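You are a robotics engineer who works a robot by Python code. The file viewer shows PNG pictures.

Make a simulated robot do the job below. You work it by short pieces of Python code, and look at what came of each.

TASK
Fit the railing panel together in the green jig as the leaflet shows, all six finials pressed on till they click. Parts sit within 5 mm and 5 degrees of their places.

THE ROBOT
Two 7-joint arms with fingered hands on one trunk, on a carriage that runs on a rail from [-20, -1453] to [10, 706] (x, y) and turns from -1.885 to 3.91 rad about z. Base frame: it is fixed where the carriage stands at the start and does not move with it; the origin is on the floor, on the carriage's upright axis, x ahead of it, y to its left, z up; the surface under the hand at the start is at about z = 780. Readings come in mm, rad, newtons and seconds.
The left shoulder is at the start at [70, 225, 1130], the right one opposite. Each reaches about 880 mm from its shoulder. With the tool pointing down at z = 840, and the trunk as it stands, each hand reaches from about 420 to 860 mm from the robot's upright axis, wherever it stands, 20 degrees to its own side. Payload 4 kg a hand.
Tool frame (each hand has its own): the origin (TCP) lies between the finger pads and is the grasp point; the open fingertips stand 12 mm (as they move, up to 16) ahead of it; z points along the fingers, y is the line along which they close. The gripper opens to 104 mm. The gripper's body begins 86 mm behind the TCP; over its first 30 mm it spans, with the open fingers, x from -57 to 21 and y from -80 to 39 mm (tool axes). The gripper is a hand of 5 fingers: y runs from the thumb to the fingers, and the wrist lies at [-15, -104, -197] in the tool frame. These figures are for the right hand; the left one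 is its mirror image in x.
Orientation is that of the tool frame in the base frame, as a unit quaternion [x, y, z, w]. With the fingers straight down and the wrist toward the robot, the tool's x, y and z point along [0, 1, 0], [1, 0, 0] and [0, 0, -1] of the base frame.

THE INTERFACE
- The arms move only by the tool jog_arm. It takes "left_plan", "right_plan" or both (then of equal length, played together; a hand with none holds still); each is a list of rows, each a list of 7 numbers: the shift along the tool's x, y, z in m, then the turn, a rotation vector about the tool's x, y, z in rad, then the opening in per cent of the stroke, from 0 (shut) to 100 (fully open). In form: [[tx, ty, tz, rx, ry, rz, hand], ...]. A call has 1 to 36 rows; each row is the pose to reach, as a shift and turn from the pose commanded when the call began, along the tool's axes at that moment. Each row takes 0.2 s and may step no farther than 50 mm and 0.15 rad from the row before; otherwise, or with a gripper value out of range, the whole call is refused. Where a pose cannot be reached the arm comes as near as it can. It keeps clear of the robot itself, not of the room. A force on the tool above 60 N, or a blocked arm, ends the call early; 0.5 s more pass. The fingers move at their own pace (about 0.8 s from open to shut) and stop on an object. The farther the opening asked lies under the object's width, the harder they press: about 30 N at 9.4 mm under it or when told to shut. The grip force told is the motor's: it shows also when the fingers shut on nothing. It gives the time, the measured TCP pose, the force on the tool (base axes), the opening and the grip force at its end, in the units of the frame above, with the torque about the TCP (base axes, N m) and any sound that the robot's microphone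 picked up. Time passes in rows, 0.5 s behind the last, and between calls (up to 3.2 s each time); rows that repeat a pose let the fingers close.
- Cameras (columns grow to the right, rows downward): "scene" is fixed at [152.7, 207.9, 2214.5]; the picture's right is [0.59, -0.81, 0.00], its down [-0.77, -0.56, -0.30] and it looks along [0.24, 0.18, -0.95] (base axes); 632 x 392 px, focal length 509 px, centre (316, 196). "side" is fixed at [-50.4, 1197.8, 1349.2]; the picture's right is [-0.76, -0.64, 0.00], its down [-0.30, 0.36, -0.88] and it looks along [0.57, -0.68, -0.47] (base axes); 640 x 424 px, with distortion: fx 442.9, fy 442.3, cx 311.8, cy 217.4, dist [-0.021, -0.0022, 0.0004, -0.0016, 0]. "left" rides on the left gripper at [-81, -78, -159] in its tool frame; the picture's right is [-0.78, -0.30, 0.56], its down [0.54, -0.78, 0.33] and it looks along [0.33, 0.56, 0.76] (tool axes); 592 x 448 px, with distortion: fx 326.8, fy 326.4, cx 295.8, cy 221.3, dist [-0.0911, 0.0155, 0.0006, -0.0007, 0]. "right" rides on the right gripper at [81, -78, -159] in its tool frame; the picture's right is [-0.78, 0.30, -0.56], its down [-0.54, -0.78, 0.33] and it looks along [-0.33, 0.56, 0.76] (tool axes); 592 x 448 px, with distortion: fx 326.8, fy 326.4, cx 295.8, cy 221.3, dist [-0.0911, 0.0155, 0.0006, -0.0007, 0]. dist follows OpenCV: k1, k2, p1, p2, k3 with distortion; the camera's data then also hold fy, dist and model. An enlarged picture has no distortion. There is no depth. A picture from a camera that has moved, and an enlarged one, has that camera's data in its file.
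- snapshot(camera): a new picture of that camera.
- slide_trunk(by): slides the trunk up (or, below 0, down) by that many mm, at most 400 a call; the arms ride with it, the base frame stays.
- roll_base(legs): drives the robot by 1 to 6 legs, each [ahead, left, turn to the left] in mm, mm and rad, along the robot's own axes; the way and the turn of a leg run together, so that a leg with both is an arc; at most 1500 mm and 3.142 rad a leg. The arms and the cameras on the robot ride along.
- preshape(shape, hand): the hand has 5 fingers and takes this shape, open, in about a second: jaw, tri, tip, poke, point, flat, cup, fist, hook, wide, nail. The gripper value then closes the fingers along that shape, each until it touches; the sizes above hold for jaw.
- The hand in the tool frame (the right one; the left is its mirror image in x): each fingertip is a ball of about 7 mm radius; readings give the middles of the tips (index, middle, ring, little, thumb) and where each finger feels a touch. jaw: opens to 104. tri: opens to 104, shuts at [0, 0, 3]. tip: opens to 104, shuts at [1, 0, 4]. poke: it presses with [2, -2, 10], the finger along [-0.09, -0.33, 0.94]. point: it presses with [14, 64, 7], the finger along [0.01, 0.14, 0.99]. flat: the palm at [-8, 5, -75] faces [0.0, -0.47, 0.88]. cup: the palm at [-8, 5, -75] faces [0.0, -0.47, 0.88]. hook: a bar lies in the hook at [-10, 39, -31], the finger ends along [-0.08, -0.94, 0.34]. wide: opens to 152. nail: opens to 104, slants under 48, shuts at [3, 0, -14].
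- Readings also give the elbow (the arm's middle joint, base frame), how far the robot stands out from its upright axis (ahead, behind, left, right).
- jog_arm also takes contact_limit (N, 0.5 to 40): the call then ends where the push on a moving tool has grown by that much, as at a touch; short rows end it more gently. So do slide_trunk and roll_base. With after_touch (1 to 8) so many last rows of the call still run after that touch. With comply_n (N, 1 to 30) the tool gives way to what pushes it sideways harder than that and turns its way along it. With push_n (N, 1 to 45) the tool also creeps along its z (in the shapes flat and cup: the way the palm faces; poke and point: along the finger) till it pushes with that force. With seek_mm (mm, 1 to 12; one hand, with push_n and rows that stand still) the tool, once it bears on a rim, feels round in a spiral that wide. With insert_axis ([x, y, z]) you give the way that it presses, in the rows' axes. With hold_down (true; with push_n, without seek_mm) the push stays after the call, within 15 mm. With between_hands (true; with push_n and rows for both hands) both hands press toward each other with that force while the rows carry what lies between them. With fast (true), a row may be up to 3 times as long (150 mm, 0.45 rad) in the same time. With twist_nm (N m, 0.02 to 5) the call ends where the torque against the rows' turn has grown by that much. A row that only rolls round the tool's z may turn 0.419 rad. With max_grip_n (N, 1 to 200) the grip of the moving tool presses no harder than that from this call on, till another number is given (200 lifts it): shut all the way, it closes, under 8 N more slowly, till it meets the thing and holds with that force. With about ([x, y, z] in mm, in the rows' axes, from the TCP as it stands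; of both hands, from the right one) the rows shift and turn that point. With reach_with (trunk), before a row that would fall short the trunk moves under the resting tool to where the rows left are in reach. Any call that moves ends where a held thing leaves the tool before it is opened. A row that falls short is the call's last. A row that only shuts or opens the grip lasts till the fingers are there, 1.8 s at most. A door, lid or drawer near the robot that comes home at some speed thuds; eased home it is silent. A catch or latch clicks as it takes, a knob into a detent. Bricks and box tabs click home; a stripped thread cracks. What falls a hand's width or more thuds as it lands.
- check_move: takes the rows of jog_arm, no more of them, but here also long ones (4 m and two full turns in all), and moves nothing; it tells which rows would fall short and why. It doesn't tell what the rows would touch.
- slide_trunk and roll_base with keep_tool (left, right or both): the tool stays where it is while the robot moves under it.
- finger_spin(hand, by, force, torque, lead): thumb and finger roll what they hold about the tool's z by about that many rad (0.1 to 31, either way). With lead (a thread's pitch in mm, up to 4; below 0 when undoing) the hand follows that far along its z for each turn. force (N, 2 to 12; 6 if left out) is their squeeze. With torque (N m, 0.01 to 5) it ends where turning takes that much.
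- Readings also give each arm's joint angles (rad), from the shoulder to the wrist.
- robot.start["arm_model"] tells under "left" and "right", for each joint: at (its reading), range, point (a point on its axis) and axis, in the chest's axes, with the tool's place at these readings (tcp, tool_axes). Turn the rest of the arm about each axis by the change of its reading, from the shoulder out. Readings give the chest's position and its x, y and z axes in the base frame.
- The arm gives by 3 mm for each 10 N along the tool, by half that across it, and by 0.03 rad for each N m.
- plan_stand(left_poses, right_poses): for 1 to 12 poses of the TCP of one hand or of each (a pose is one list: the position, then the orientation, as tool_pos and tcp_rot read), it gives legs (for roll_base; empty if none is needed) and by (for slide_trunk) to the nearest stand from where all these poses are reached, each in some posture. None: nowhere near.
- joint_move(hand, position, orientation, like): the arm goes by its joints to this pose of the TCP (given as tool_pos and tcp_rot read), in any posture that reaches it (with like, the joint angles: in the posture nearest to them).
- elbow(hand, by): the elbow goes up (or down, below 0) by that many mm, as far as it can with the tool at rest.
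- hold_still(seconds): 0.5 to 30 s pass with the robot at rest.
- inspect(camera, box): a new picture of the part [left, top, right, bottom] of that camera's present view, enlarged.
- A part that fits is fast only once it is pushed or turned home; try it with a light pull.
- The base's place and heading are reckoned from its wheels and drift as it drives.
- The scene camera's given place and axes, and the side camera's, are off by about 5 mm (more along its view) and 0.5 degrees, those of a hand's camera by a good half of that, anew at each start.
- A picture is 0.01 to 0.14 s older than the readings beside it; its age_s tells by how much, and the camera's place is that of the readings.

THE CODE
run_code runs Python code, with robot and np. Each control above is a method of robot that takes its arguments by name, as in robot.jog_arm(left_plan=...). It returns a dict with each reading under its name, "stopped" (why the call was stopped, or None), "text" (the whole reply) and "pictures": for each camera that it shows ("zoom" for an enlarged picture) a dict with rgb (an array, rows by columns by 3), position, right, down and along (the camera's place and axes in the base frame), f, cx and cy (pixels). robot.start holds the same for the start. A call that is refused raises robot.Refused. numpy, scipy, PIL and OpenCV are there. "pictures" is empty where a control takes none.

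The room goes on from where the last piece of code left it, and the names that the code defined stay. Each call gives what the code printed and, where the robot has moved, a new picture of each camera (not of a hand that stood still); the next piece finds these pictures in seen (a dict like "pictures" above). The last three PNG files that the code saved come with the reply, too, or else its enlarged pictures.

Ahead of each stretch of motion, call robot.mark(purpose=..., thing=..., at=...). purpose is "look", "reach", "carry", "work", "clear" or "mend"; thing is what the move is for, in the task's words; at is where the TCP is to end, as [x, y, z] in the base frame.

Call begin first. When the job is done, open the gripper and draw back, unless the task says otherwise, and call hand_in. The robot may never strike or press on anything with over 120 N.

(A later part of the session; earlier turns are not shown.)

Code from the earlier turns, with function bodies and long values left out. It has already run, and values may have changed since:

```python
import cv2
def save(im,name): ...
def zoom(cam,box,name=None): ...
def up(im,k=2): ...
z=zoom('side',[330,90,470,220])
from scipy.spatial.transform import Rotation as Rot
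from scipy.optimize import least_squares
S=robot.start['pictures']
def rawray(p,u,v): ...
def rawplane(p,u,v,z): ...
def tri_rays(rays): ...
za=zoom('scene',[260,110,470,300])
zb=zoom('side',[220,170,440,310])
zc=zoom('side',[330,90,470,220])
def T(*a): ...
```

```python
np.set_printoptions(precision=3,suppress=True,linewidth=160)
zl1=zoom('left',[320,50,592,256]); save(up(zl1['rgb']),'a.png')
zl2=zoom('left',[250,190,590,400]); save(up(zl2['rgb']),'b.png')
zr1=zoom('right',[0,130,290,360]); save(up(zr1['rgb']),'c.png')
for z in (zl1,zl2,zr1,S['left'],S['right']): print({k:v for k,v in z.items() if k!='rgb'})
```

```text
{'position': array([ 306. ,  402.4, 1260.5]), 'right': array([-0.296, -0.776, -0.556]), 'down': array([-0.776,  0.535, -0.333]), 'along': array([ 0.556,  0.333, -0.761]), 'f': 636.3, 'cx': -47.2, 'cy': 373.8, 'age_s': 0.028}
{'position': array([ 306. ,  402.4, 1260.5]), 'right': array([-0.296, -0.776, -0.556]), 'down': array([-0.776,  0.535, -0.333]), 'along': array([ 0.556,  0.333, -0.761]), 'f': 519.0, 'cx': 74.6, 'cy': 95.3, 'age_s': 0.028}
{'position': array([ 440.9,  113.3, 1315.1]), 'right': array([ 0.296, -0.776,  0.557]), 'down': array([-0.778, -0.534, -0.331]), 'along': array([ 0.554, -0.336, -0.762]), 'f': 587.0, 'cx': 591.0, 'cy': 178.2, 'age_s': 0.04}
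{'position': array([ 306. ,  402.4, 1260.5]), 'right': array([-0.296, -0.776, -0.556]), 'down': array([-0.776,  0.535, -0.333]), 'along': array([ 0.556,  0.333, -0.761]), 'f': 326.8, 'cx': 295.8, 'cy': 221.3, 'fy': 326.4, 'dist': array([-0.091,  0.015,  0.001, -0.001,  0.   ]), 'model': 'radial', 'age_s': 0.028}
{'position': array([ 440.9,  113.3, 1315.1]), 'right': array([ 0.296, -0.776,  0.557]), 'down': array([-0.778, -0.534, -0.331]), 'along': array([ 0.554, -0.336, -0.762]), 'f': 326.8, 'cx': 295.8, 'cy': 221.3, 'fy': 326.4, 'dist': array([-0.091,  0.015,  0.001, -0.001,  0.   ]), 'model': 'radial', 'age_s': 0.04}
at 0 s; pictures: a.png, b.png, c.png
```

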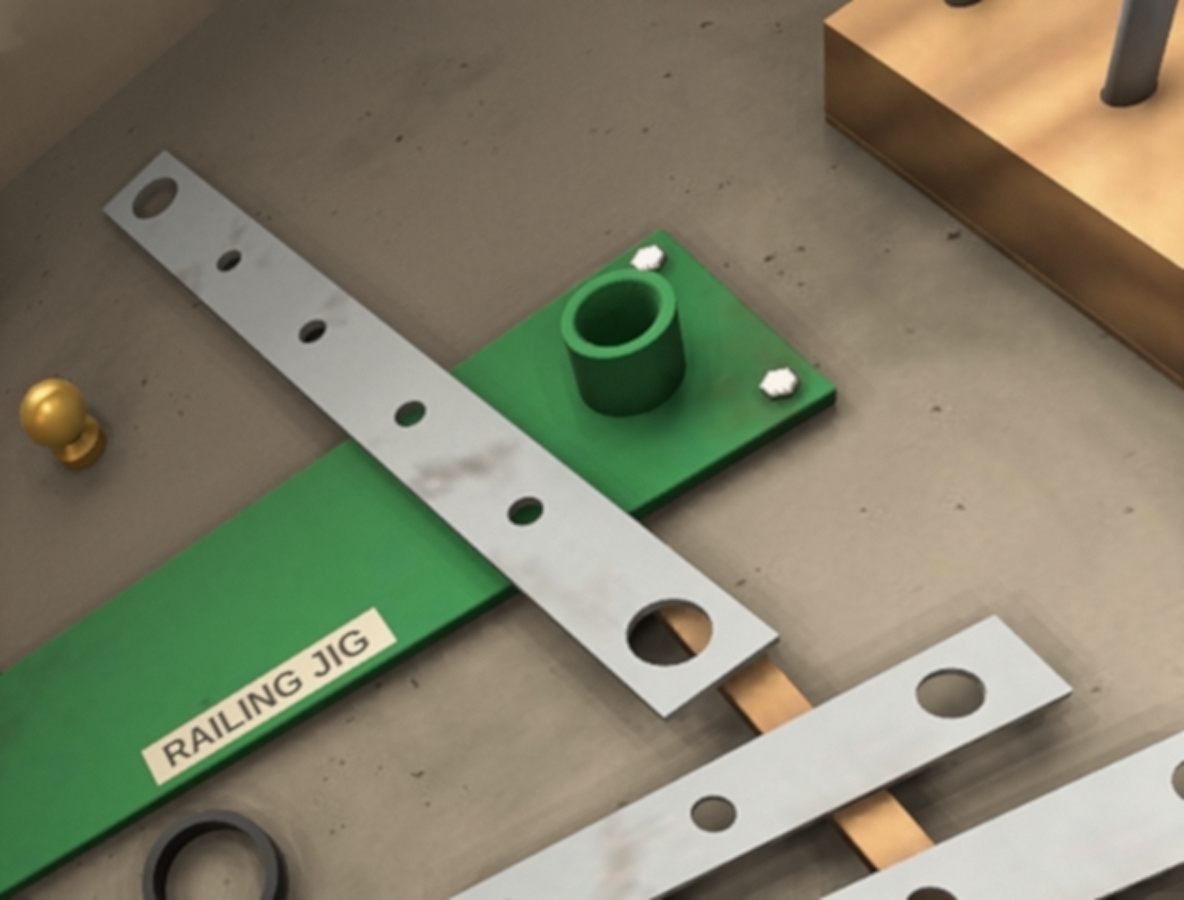

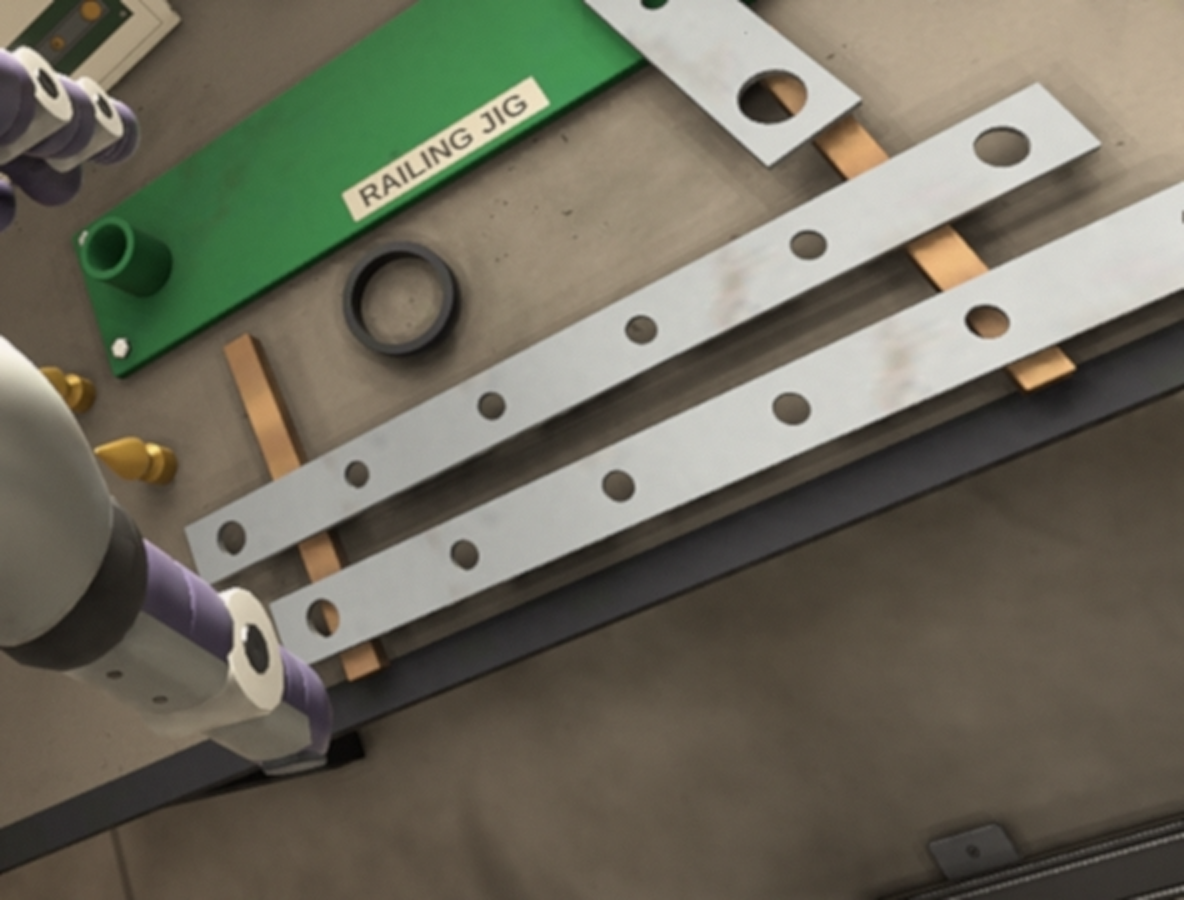

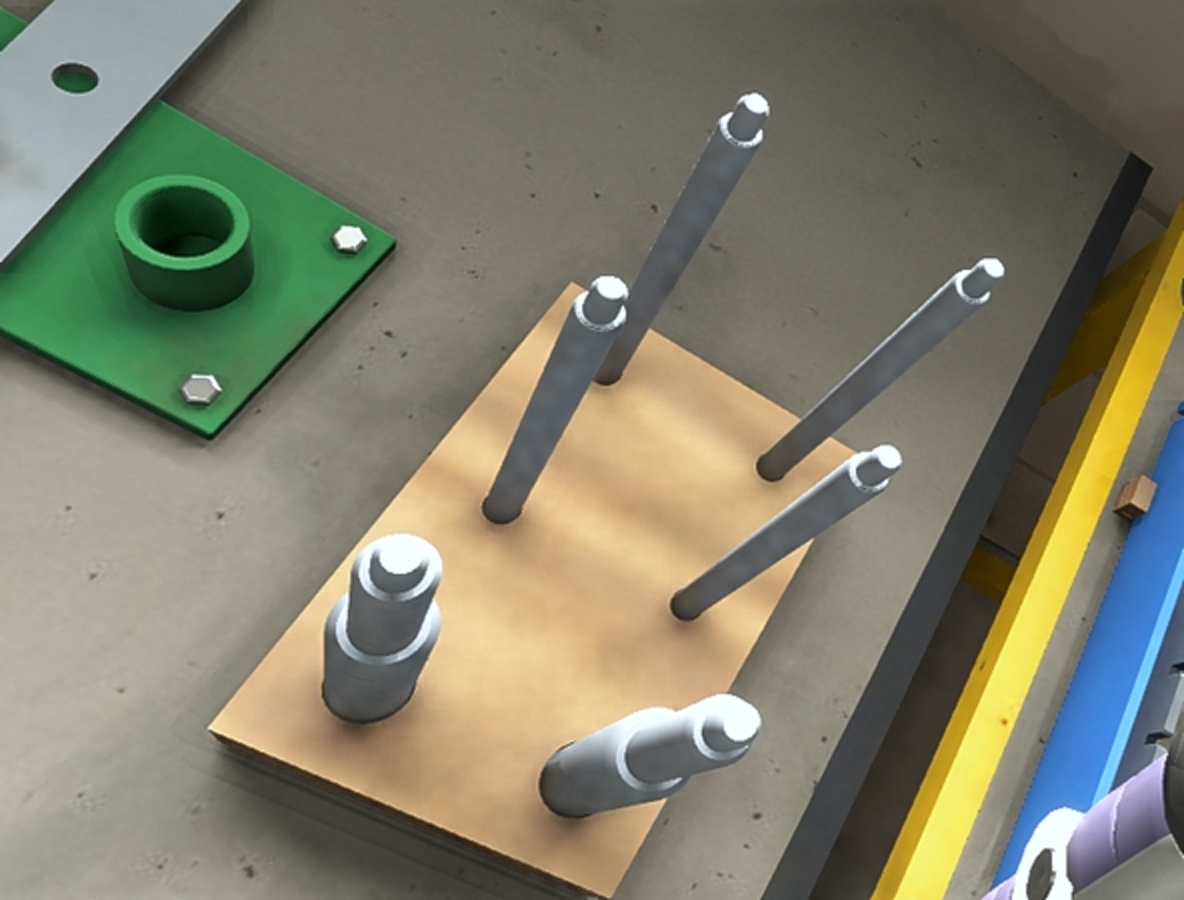

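```python
import time
from scipy.ndimage import map_coordinates, gaussian_filter
CORR={c:np.zeros(6) for c in ('scene','side','left','right')}
def campose(p,corr=None):
    c=CORR[p['cam']] if corr is None else corr
    M=np.array([p['right'],p['down'],p['along']],float).T
    U,_,Vt=np.linalg.svd(M); M=U@Vt
    o=np.array(p['position'],float)+M@c[:3]
    M=M@Rot.from_rotvec(c[3:]).as_matrix()
    if 'fix' in p:   # base drift correction
        Rf,tf=p['fix']; o=Rf@o+tf; M=Rf@M
    return o,M
def proj(p,P,corr=None):
    o,M=campose(p,corr); q=(np.asarray(P,float)-o)@M
    x,y=q[...,0]/q[...,2],q[...,1]/q[...,2]
    if p.get('dist') is not None:
        k1,k2,p1,p2,k3=p['dist']; r2=x*x+y*y; s=1+k1*r2+k2*r2*r2
        x,y=x*s+2*p1*x*y+p2*(r2+2*x*x),y*s+p1*(r2+2*y*y)+2*p2*x*y
    return np.stack([p['f']*x+p['cx'],p.get('fy',p['f'])*y+p['cy']],-1)
def ray(p,u,v):
    o,M=campose(p)
    if p.get('dist') is not None:
        K=np.array([[p['f'],0,p['cx']],[0,p.get('fy',p['f']),p['cy']],[0,0,1.]])
        x,y=cv2.undistortPoints(np.array([[[u,v]]],float),K,np.array(p['dist'],float))[0,0]
    else: x,y=(u-p['cx'])/p['f'],(v-p['cy'])/p['f']
    d=M@np.array([x,y,1]); return o,d/np.linalg.norm(d)
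def plane(p,u,v,z):
    o,d=ray(p,u,v); return o+d*(z-o[2])/d[2]
def zoom(cam,box,name=None):
    z=dict(robot.inspect(camera=cam,box=[float(b) for b in box])['pictures']['zoom']); z['cam']=cam
    if name: save(up(z['rgb']),name)
    return z
CUR={}
def snap(cam):
    p=dict(robot.snapshot(camera=cam)['pictures'][cam]); p['cam']=cam; CUR[cam]=p; return p
for c in S: CUR[c]=dict(S[c]); CUR[c]['cam']=c
def zoomat(cam,P,k=6,name=None):
    p=CUR[cam]; H,W=p['rgb'].shape[:2]; u,v=proj(p,P); w,h=W/k/2,H/k/2
    if not(0<u<W and 0<v<H): return None
    u=min(max(u,w),W-w); v=min(max(v,h),H-h)
    return zoom(cam,[round(u-w),round(v-h),round(u+w),round(v+h)],name)
def basis(n):
    n=np.array(n,float);n/=np.linalg.norm(n); a=np.cross(n,[1,0,0]) if abs(n[0])<0.9 else np.cross(n,[0,1,0]); a/=np.linalg.norm(a); return a,np.cross(n,a)
def circ(C,r,n=(0,0,1),N=60):
    a,b=basis(n); t=np.linspace(0,2*np.pi,N,endpoint=False)
    return np.array(C,float)+r*(np.outer(np.cos(t),a)+np.outer(np.sin(t),b))
def gray(p,ch=None):
    g=p['rgb'].astype(float); return gaussian_filter(g.mean(2) if ch is None else g[...,ch],0.8)
def samp(g,xy): return map_coordinates(g,[xy[...,1]-0.5,xy[...,0]-0.5],order=1,mode='nearest')
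def fitcircle(p,C,r,n=(0,0,1),sign=1,search=5,ch=None,fixr=False):
    # circle in its plane; sign=1: brighter outside
    g=gray(p,ch); a,b=basis(n); C=np.array(C,float)
    best=None
    if search>0:
        st=np.arange(-search,search+.01,0.5); D=np.array([[i,j] for i in st for j in st]); Cs=C+D[:,:1]*a+D[:,1:]*b
        ring=circ([0,0,0],1,n,40)
        sc=np.clip(sign*(samp(g,proj(p,Cs[:,None]+ring*(r+0.9)))-samp(g,proj(p,Cs[:,None]+ring*(r-0.9)))),-25,25).mean(1)
        C=Cs[np.argmax(sc)]
    ring=circ([0,0,0],1,n,72)
    for w in (1.8,1.2):
        s=np.arange(-w,w+.001,0.05)
        pr=samp(g,proj(p,C+ring[:,None]*(r+s)[None,:,None])); d=sign*np.gradient(pr,axis=1); d=gaussian_filter(d,(0,3))
        i=d.argmax(1); wt=np.clip(d.max(1),0,None); wt=np.minimum(wt/np.median(wt),1); rr=r+s[i]
        A=np.c_[ring@a,ring@b]; pts=A*rr[:,None]
        f=least_squares(lambda x:wt*(np.hypot(pts[:,0]-x[0],pts[:,1]-x[1])-(r if fixr else x[2])),[0,0,r],loss='soft_l1',f_scale=0.15)
        C=C+f.x[0]*a+f.x[1]*b; r=r if fixr else f.x[2]
    return C,r,np.median(np.abs(f.fun))
def draw(p,curves=(),pts=(),k=2,color=(255,0,0)):
    im=up(p['rgb'],k).copy()
    for c in curves: 
        for q in proj(p,c)*k: cv2.circle(im,(int(q[0]*8-4),int(q[1]*8-4)),8,color,-1,cv2.LINE_AA,3)
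    for P in pts:
        q=proj(p,P)*k; cv2.drawMarker(im,(int(q[0]),int(q[1])),(0,255,255),cv2.MARKER_CROSS,14,1)
    return im
def crop(p,P,half=80,curves=(),pts=(),k=2,size=None):
    im=draw(p,curves,pts,k); u,v=(proj(p,P)*k).astype(int); h=half*k
    im=cv2.copyMakeBorder(im,2*h,2*h,2*h,2*h,cv2.BORDER_CONSTANT); u=np.clip(u,-h,im.shape[1]-3*h-1);v=np.clip(v,-h,im.shape[0]-3*h-1)
    im=im[v+h:v+3*h,u+h:u+3*h]
    return im if size is None else cv2.resize(im,(size,size),interpolation=cv2.INTER_AREA)
def sheet(ims,cols):
    ims=list(ims)
    while len(ims)%cols: ims.append(np.zeros_like(ims[0]))
    return np.vstack([np.hstack(ims[i:i+cols]) for i in range(0,len(ims),cols)])
PT={'sockL':np.array([604.1,626.4,831]),'sockR':np.array([600.5,272.4,830.5])}
B0,B5=np.array([497.25,322.3,804]),np.array([848.2,367.9,788.5])
for i in range(6): PT['B%d'%i]=B0+(B5-B0)*i/5
M0=np.array([436.3,274.5,801.2]); M5=rawplane(zb,511/2,666/2,801.2); T0=np.array([383.5,244.3,801.1]); T5=rawplane(zb,674/2,683/2,801.2)
for i in range(6): PT['M%d'%i]=M0+(M5-M0)*i/5; PT['T%d'%i]=T0+(T5-T0)*i/5
print(M5,T5)
t=time.time(); OBS=[]; ims=[]
vis={'scene':['sockL','sockR']+['B%d'%i for i in range(6)]+['M0','M1','M2','M3','T0','T1','T2','T3'],
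 'side':list(PT),'left':['sockL','sockR']+['B%d'%i for i in range(6)]+['M%d'%i for i in range(6)]+['T%d'%i for i in range(1,6)],'right':['sockR','B2','B3','B4','B5']}
for cam,ns in vis.items():
    for n in ns:
        z=zoomat(cam,PT[n]); r0=13.5 if n[0]=='s' else (14 if n in('B0','B5') else 10 if n[1] in '05' else 7.3)
        C,r,e=fitcircle(z,PT[n],r0,search=9,ch=1 if n[0]=='s' else 0)
        uv=proj(z,C); print(cam,n,C,round(r,2),round(e,2))
        OBS.append(dict(p={k:v for k,v in z.items() if k!='rgb'},uv=uv,n=n,s=1.0))
        ims.append(crop(z,C,70,[circ(C,r,N=24)],size=140))
print(time.time()-t)
save(sheet(ims,10),'a.png')
```

```text
[439.754 629.002 801.2  ] [389.015 599.423 801.2  ]
scene sockL [604.764 626.77  831.   ] 13.65 0.11
scene sockR [601.195 272.52  830.5  ] 13.56 0.13
scene B0 [498.282 322.148 804.   ] 12.73 0.06
scene B1 [569.744 331.644 800.9  ] 6.3 0.05
scene B2 [639.218 340.809 797.8  ] 6.31 0.05
scene B3 [708.657 349.989 794.7  ] 6.31 0.05
scene B4 [778.171 359.226 791.6  ] 6.3 0.05
scene B5 [849.657 368.731 788.5  ] 12.67 0.08
scene M0 [437.276 274.179 801.2  ] 8.33 0.05
scene M1 [438.096 346.193 801.2  ] 6.37 0.05
scene M2 [438.93  416.341 801.2  ] 6.35 0.05
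scene M3 [439.74  486.397 801.2  ] 6.35 0.06
scene T0 [383.835 244.31  801.1  ] 8.32 0.05
scene T1 [385.166 316.379 801.12 ] 6.37 0.05
scene T2 [386.556 386.436 801.14 ] 6.36 0.05
scene T3 [387.895 456.48  801.16 ] 6.33 0.05
side sockL [600.953 627.58  831.   ] 13.65 0.08
side sockR [598.025 272.272 830.5  ] 13.51 0.14
side B0 [495.347 323.131 804.   ] 12.41 0.33
side B1 [566.409 332.39  800.9  ] 6.04 0.14
side B2 [635.557 341.256 797.8  ] 6.03 0.19
side B3 [704.432 350.492 794.7  ] 5.98 0.19
side B4 [773.241 359.493 791.6  ] 6.04 0.18
side B5 [844.314 369.026 788.5  ] 12.42 0.22
side M0 [434.693 275.248 801.2  ] 8.15 0.06
side T0 [381.492 245.366 801.1  ] 8.13 0.1
side M1 [435.541 347.601 801.2  ] 6.16 0.05
side T1 [383.047 317.461 801.12 ] 6.13 0.05
side M2 [436.472 417.436 801.2  ] 6.2 0.05
side T2 [384.346 387.781 801.14 ] 6.23 0.05
side M3 [437.282 487.63  801.2  ] 6.25 0.05
side T3 [385.879 457.66  801.16 ] 6.23 0.04
side M4 [438.131 557.495 801.2  ] 6.27 0.05
side T4 [387.286 527.69  801.18 ] 6.25 0.05
side M5 [438.95  629.556 801.2  ] 8.23 0.04
side T5 [388.708 599.838 801.2  ] 8.22 0.03
left sockL [604.285 626.327 831.   ] 13.62 0.1
left sockR [600.001 275.443 830.5  ] 13.6 0.12
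left B0 [498.459 324.994 804.   ] 12.52 0.07
left B1 [569.3   334.193 800.9  ] 6.19 0.05
left B2 [638.279 343.068 797.8  ] 6.16 0.06
left B3 [707.441 351.928 794.7  ] 6.14 0.06
left B4 [776.646 360.953 791.6  ] 6.13 0.09
left B5 [847.808 370.08  788.5  ] 12.41 0.19
left M0 [437.902 277.762 801.2  ] 8.2 0.02
left M1 [438.906 349.13  801.2  ] 6.29 0.0
left M2 [439.815 418.468 801.2  ] 6.29 0.01
left M3 [440.77  487.855 801.2  ] 6.27 0.01
left M4 [441.758 557.185 801.2  ] 6.26 0.05
left M5 [442.727 628.325 801.2  ] 8.19 0.08
left T1 [386.402 319.7   801.12 ] 6.27 0.0
left T2 [387.927 389.028 801.14 ] 6.3 0.0
left T3 [389.451 458.317 801.16 ] 6.28 0.01
left T4 [390.994 527.672 801.18 ] 6.23 0.06
left T5 [392.566 598.999 801.2  ] 8.17 0.03
right sockR [599.675 269.39  830.5  ] 13.51 0.15
right B2 [637.733 336.938 797.8  ] 6.27 0.05
right B3 [706.674 345.736 794.7  ] 6.25 0.05
right B4 [775.594 354.493 791.6  ] 6.25 0.05
right B5 [846.369 363.508 788.5  ] 12.52 0.17
24.25814127922058
at 0 s; pictures: a.png
```

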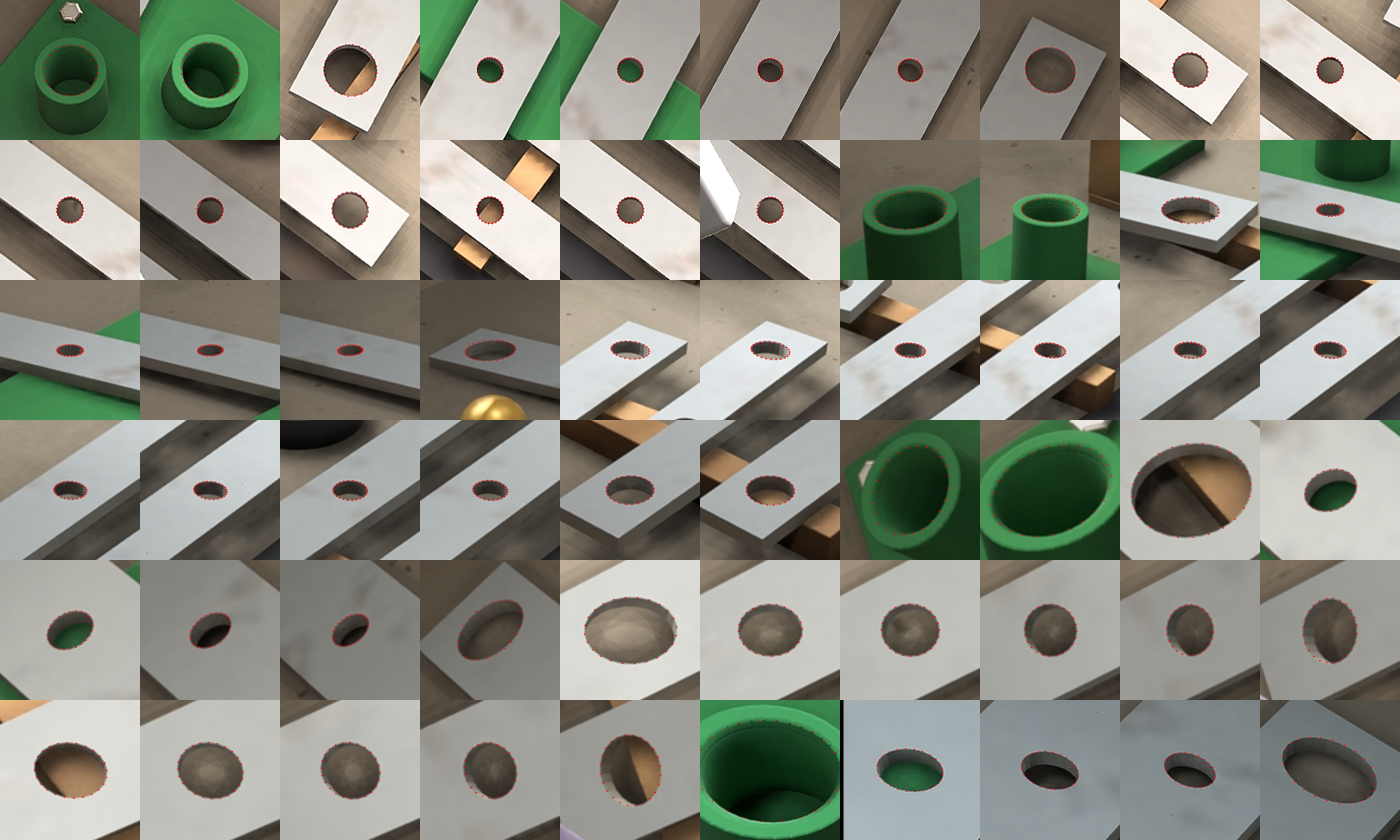

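```python
PRI={'scene':[4,4,7,.007,.007,.007],'side':[4,4,7,.007,.007,.007],'left':[2,2,3.5,.004,.004,.004],'right':[2,2,3.5,.004,.004,.004]}
EXTRA=[]
def BA(verbose=True):
    names=sorted({o['n'] for o in OBS}); cams=list(PRI)
    poses=sorted({o.get('pose','s0'+o['p']['cam']) for o in OBS if o['p']['cam'] in('left','right')})
    x0=np.concatenate([CORR[c] for c in cams]+[PT[n] for n in names]+[np.zeros(6*len(poses))])
    def unpack(x):
        C={c:x[6*i:6*i+6] for i,c in enumerate(cams)}; P={n:x[24+3*i:27+3*i] for i,n in enumerate(names)}; k=24+3*len(names)
        return C,P,{q:x[k+6*i:k+6*i+6] for i,q in enumerate(poses)}
    def res(x,split=False):
        C,P,Q=unpack(x); r=[]
        for o in OBS:
            p=o['p']; c=C[p['cam']]
            if p['cam'] in('left','right'): c=c+Q[o.get('pose','s0'+p['cam'])]
            d=np.linalg.norm(P[o['n']]-p['position'])
            r.append((proj(p,P[o['n']],c)-o['uv'])*d/p['f']/(0.15*o['s']))
        if split: return r
        for c in cams: r.append(C[c]/PRI[c])
        for q in poses: r.append(Q[q]/[.4,.4,.4,.0012,.0012,.0012])
        for f in EXTRA: r.append(np.atleast_1d(f(C,P)))
        return np.concatenate(r)
    sc=np.concatenate([[1,1,1,.002,.002,.002]*4,np.ones(3*len(names)),[1,1,1,.002,.002,.002]*len(poses)])
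    f=least_squares(res,x0,x_scale=sc,loss='soft_l1',f_scale=2)
    C,P,Q=unpack(f.x)
    for c in cams: CORR[c]=C[c].copy()
    for n in names: PT[n]=P[n].copy()
    r=res(f.x,True)
    if verbose:
        cov=np.linalg.pinv(f.jac.T@f.jac); sd=np.sqrt(np.diag(cov))
        for i,c in enumerate(cams): print(c,CORR[c][:3],CORR[c][3:]*1000,'sd',sd[6*i:6*i+3],sd[6*i+3:6*i+6]*1000)
        print('rms',np.sqrt(np.mean(np.square(r))),[(o['p']['cam'],o['n'],np.round(q,1)) for o,q in zip(OBS,r) if np.abs(q).max()>2.5])
        print({q:np.r_[Q[q][:3],Q[q][3:]*1000].round(1) for q in poses})
        i=names.index('sockR'); print('sd sockR',sd[24+3*i:27+3*i])
EXTRA.append(lambda C,P:[(P['sockL'][2]-P['sockR'][2])/.1]+[(P[n][2]-P['M0'][2])/.1 for n in('M5','T0','T5')]+[(np.linalg.norm(P['sockL']-P['sockR'])-354)/0.5])
BA()
for n in PT: print(n,PT[n])
z1=zoomat('side',[520,120,1000],name='a.png'); z2=zoomat('right',[520,100,1010],k=3,name='b.png'); z3=zoomat('side',[520,120,880],name='c.png')
```

```text
scene [-0.243  0.901  4.535] [0.492 0.075 3.362] sd [2.848 2.797 2.458] [2.195 2.223 2.205]
side [-0.014 -0.245 -1.225] [-1.388 -2.267  3.092] sd [2.523 2.179 2.34 ] [1.585 2.146 1.782]
left [ 0.51  -1.123 -2.076] [-2.018  0.976  1.753] sd [1.55  1.552 2.056] [2.236 1.951 2.124]
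right [-1.134 -0.395 -0.944] [ 1.99  -0.825  0.447] sd [1.72  1.614 2.27 ] [2.678 2.752 2.654]
rms 0.25234120844744906 []
{'s0left': array([ 0. , -0. , -0. , -0.2,  0.1,  0.2]), 's0right': array([-0. , -0. , -0. ,  0.2, -0.1,  0. ])}
sd sockR [2.041 1.74  2.171]
sockL [605.733 626.962 827.874]
sockR [600.671 272.882 827.89 ]
B0 [498.386 322.864 800.815]
B1 [569.745 332.137 797.814]
B2 [639.091 341.093 794.862]
B3 [708.55  350.054 791.751]
B4 [777.984 359.017 788.675]
B5 [849.501 368.278 785.49 ]
M0 [437.318 275.155 797.896]
T0 [383.764 245.534 797.878]
M1 [438.424 347.179 797.799]
T1 [385.388 317.511 797.908]
M2 [439.381 417.221 797.997]
T2 [386.998 387.521 797.801]
M3 [440.439 487.283 797.92 ]
T3 [388.569 457.514 797.95 ]
M4 [441.413 557.317 798.038]
T4 [390.16  527.581 798.008]
M5 [442.524 629.297 797.889]
T5 [391.825 599.696 797.911]
at 0 s; pictures: a.png, b.png, c.png
```

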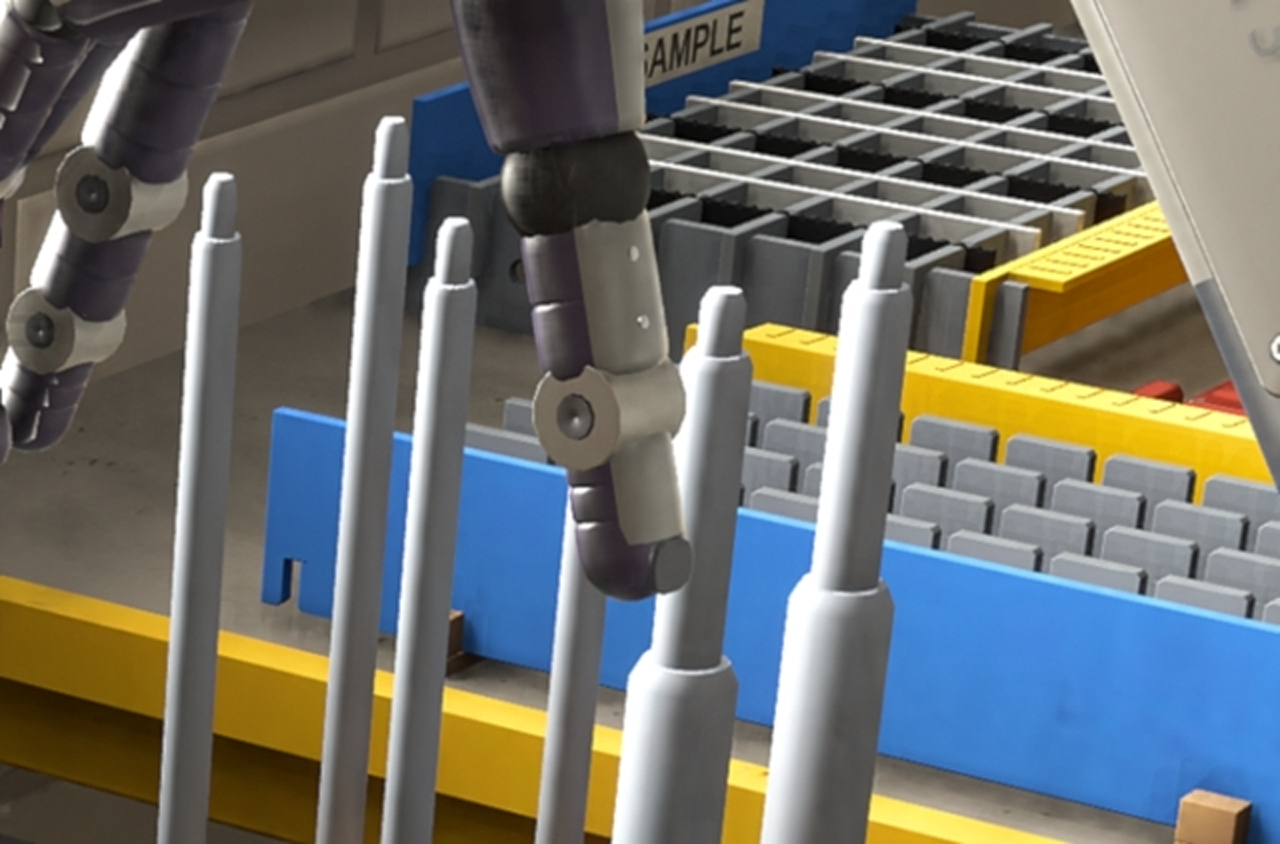

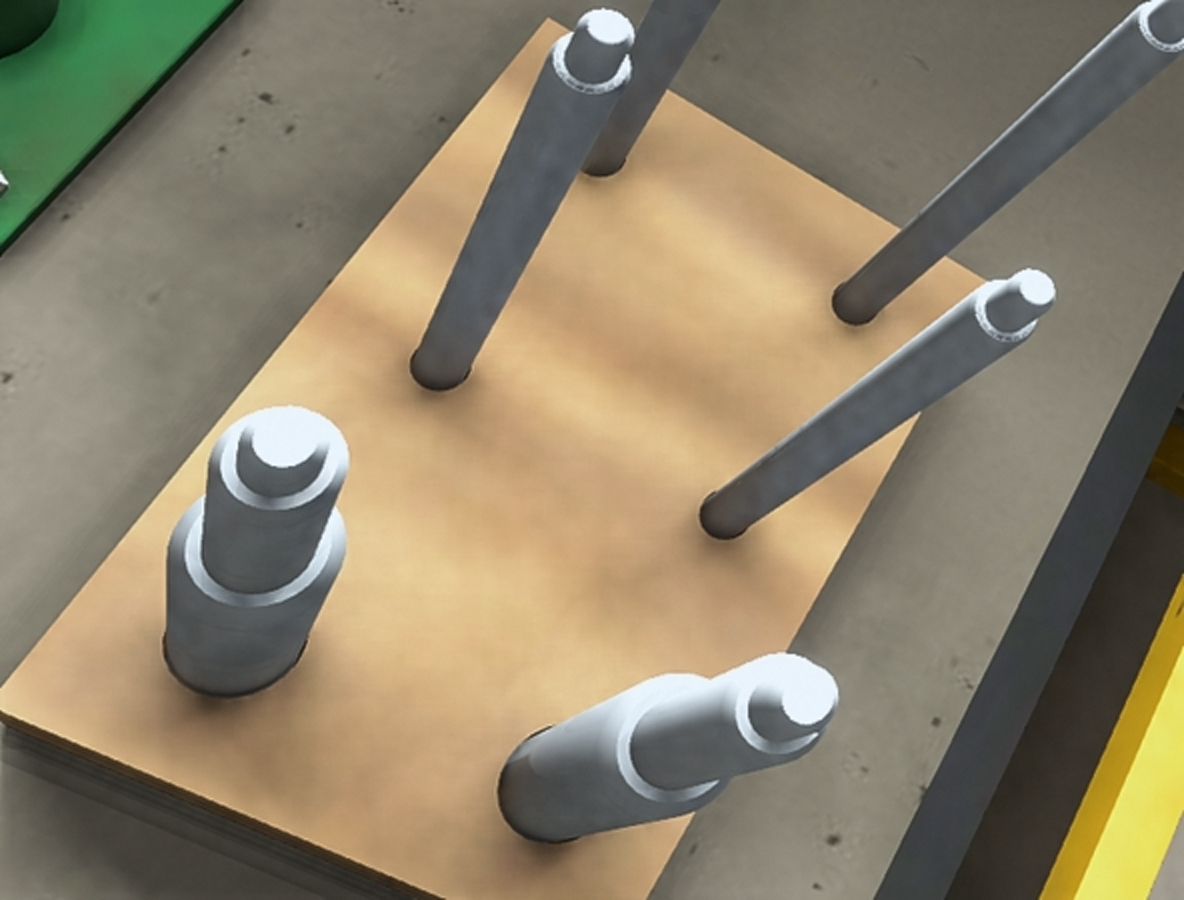

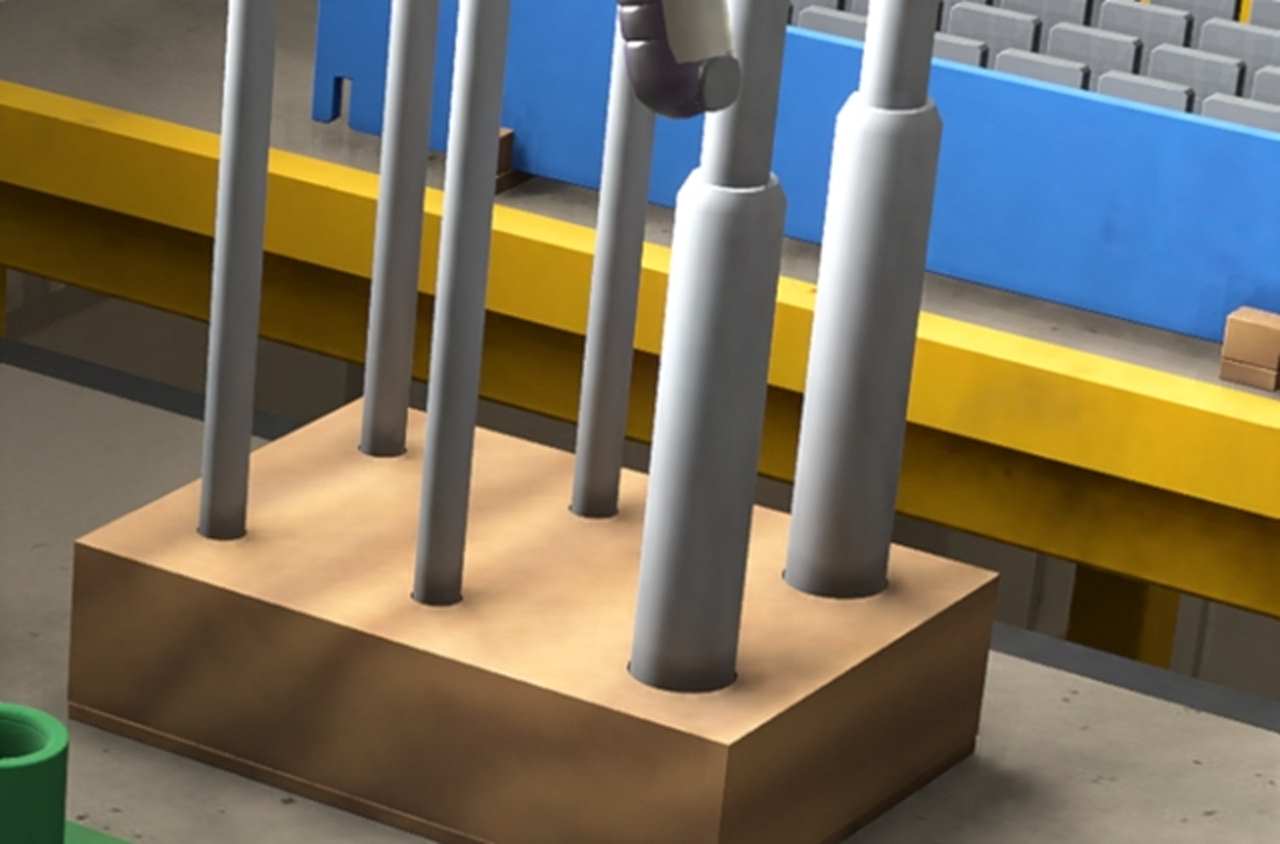

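```python
def colgrad(p,pts):
    if '_g' not in p: p['_g']=[gaussian_filter(p['rgb'][...,c].astype(float),0.7) for c in range(3)]
    xy=proj(p,pts); pr=np.stack([samp(g,xy) for g in p['_g']],-1)
    d=np.linalg.norm(np.gradient(pr,axis=-2),axis=-1)
    H,W=p['rgb'].shape[:2]; ok=(xy[...,0]>2)&(xy[...,0]<W-2)&(xy[...,1]>2)&(xy[...,1]<H-2)
    return gaussian_filter(d,[0]*(d.ndim-1)+[2]),ok.all(-1)
def rodpts(p,A,B,segs,step=2.):
    o,_=campose(p); A=np.array(A,float); u=(B-A)/np.linalg.norm(B-A); out=[]
    for k,(t0,t1,r) in enumerate(segs):
        t=np.arange(t0,t1+.01,step); P=A+t[:,None]*u; n=np.cross(P-o,u); n/=np.linalg.norm(n,axis=1)[:,None]
        for sg in(1,-1): out.append((k,t,P,n*sg,r))
    return out
def fitrod(pics,A,B,segs,ws=(3,1.5,0.8),freer=False,prior=None,verbose=False):
    # axis through A (t=0) towards B; segs (t0,t1,r) along it
    A=np.array(A,float);B=np.array(B,float); L=np.linalg.norm(B-A); segs=[list(s) for s in segs]; A0,B0=A.copy(),B.copy()
    for w in ws:
        a,b=basis(B-A); rows=[];rhs=[];wts=[];cam=[]
        for ip,p in enumerate(pics):
            for k,t,P,n,r in rodpts(p,A,B,segs):
                s=np.arange(-w,w+.001,0.05); d,ok=colgrad(p,P[:,None]+n[:,None]*(r+s)[None,:,None])
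                i=d.argmax(1); m=d.max(1); ok&=(i>0)&(i<len(s)-1)
                mmpx=np.linalg.norm(P-p['position'],axis=1)/p['f']; st=np.clip(m/0.05*mmpx/8,0,1)
                for j in np.where(ok)[0]:
                    f=t[j]/L; row=np.zeros(4+len(segs)); row[:4]=[(1-f)*n[j]@a,(1-f)*n[j]@b,f*n[j]@a,f*n[j]@b]; row[4+k]=1 if freer else 0
                    rows.append(row);rhs.append(s[i[j]]);wts.append(st[j]);cam.append(ip)
        J=np.array(rows);y=np.array(rhs);W=np.array(wts); cam=np.array(cam)
        pa=np.r_[(A-A0)@a,(A-A0)@b,(B-B0)@a,(B-B0)@b,np.zeros(len(segs))]; pw=np.r_[np.ones(4)*0.01 if prior is None else prior,np.ones(len(segs))*0.01]
        f=least_squares(lambda x:np.r_[W*(J@x-y),pw*(x+pa)],np.zeros(J.shape[1]),loss='cauchy',f_scale=0.2*w/1.5+.05); x=f.x
        A=A+x[0]*a+x[1]*b; B=B+x[2]*a+x[3]*b
        for k in range(len(segs)): segs[k][2]+=x[4+k]
    e=J@x-y
    if verbose: print('  n',[(int((cam==i).sum()),round(float(np.median(np.abs(e[cam==i]))),2)) for i in set(cam)])
    return A,B,[round(s[2],2) for s in segs]
def rodcurves(p,A,B,segs): return [P+n*r for k,t,P,n,r in rodpts(p,np.array(A,float),np.array(B,float),segs,5)]
zs1,zs2,zr2=z1,z3,z2
zsc=zoomat('scene',[550,100,940],k=5); zr3=zoomat('right',[600,100,960],k=2.5)
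for z,c in((za,'scene'),(zb,'side'),(zc,'side'),(zr1,'right')): z['cam']=c
def T(*a): return tri_rays([ray(p,u/2,v/2) for p,u,v in a])
tips={'post1':T((zs1,724,290),(zr2,284,440)),'post2':T((zs1,885,226),(zr2,806,700)),'bar1':T((zs1,220,176),(zr1,752,104)),'bar2':T((zs1,456,221),(zr2,607,27)),'bar3':T((zs1,393,119),(zr1,990,268)),'bar4':T((za,1066,571),(zr2,1037,290))}
for n,v in tips.items(): print(n,v)
ROD={}
for n,v in tips.items():
    A=v[0]; B=A-[0,0,200]
    segs=[(22,75,7.7),(92,195,12)] if n[0]=='p' else [(22,200,5.7)]
    A,B,r=fitrod([zs1,zs2,zr2,zr3,zsc],A,B,segs,freer=True,verbose=True); ROD[n]=(A,B); print(n,A,B,r)
def zon(p,u,v,xy):  # height at which the ray passes a vertical line
    o,d=ray(p,u,v); t=((np.array(xy[:2])-o[:2])@d[:2])/(d[:2]@d[:2]); return (o+t*d)[2]
A=ROD['post2'][0]
print('post2 top, pin shoulder, mid shoulder, block',[zon(zs1,u/2,v/2,A) for u,v in((885,226),(879,284),(845,583))],zon(zs2,835/2,581/2,A))
A=ROD['bar1'][0]
print('bar1 top, shoulder, block',[zon(zs1,u/2,v/2,A) for u,v in((220,176),(217,235))],zon(zs2,222/2,531/2,A))
print('block corner top, bottom',plane(zs2,728/2,745/2,828),zon(zs2,70/2,722/2,plane(zs2,75/2,541/2,828)))
print('pin widths', 43/2*np.linalg.norm(ROD['post2'][0]-zs1['position'])/zs1['f'],32/2*np.linalg.norm(ROD['bar1'][0]-zs1['position'])/zs1['f'])
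```

```text
post1 (array([ 493.099,  136.218, 1039.173]), [np.float64(0.26621788499857263), np.float64(0.2662178849988019)])
post2 (array([ 492.047,   61.187, 1038.913]), [np.float64(0.45601267518403177), np.float64(0.4560126751839554)])
bar1 (array([ 627.874,  134.723, 1043.161]), [np.float64(0.5092919182750864), np.float64(0.5092919182751517)])
bar2 (array([ 563.217,  135.047, 1043.087]), [np.float64(0.22703348572222526), np.float64(0.2270334857219812)])
bar3 (array([ 626.501,   59.948, 1043.403]), [np.float64(0.3400192974718353), np.float64(0.34001929747178733)])
bar4 (array([ 551.498,   64.524, 1065.767]), [np.float64(0.08063284396263966), np.float64(0.08063284396277688)])
  n [(72, 0.11), (124, 0.1), (158, 0.12), (158, 0.09), (150, 0.21)]
post1 [ 493.283  136.093 1039.173] [493.328 136.112 839.173] [np.float64(8.05), np.float64(12.62)]
  n [(107, 0.1), (114, 0.1), (148, 0.17), (1, 0.04), (157, 0.09)]
post2 [ 492.103   60.964 1038.913] [492.274  61.104 838.913] [np.float64(8.03), np.float64(12.53)]
  n [(146, 0.17), (125, 0.17), (77, 0.1), (174, 0.08), (161, 0.19)]
bar1 [ 628.599  133.741 1043.161] [628.568 134.082 843.161] [np.float64(5.9)]
  n [(129, 0.11), (136, 0.11), (179, 0.05), (179, 0.05), (180, 0.12)]
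bar2 [ 563.491  134.8   1043.087] [563.403 135.072 843.087] [np.float64(5.94)]
  n [(168, 0.11), (108, 0.11), (144, 0.07), (147, 0.08), (180, 0.18)]
bar3 [ 627.317   58.914 1043.403] [627.568  58.814 843.403] [np.float64(5.99)]
  n [(85, 0.23), (58, 0.24), (172, 0.08), (173, 0.06), (90, 0.34)]
bar4 [ 552.981   63.296 1065.773] [550.266  65.196 865.766] [np.float64(5.08)]
post2 top, pin shoulder, mid shoulder, block [np.float64(1038.9006747700985), np.float64(1025.3109104617379), np.float64(952.9110472374734)] 827.1878580589444
bar1 top, shoulder, block [np.float64(1043.1624381177814), np.float64(1029.0862076338215)] 827.8564101519046
block corner top, bottom [463.629 167.071 828.   ] 776.9347579132319
pin widths 10.614172889128113 7.908154089545876
at 0 s; pictures: 082_zoom.png, 083_zoom.png
```

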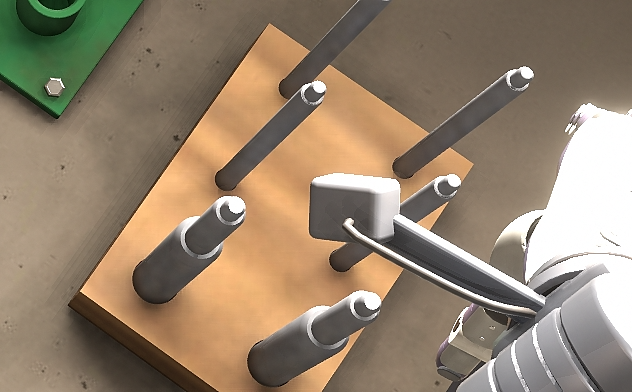

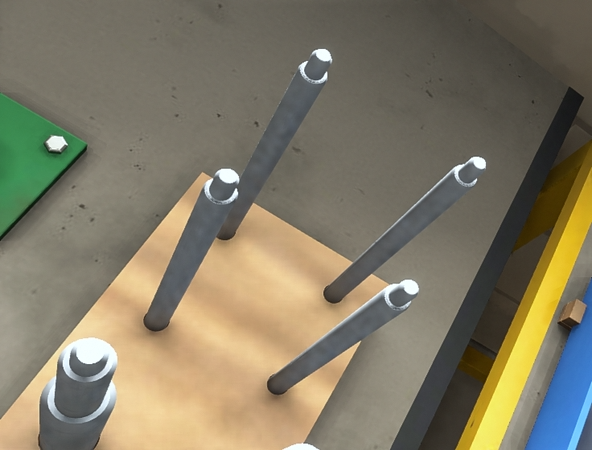

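```python
q1=zoomat('side',[540,740,800],name='a.png'); q2=zoomat('side',[600,900,800],k=5,name='b.png'); q3=zoomat('scene',[530,830,790],k=4,name='c.png')
```

```text
at 0 s; pictures: a.png, b.png, c.png
```

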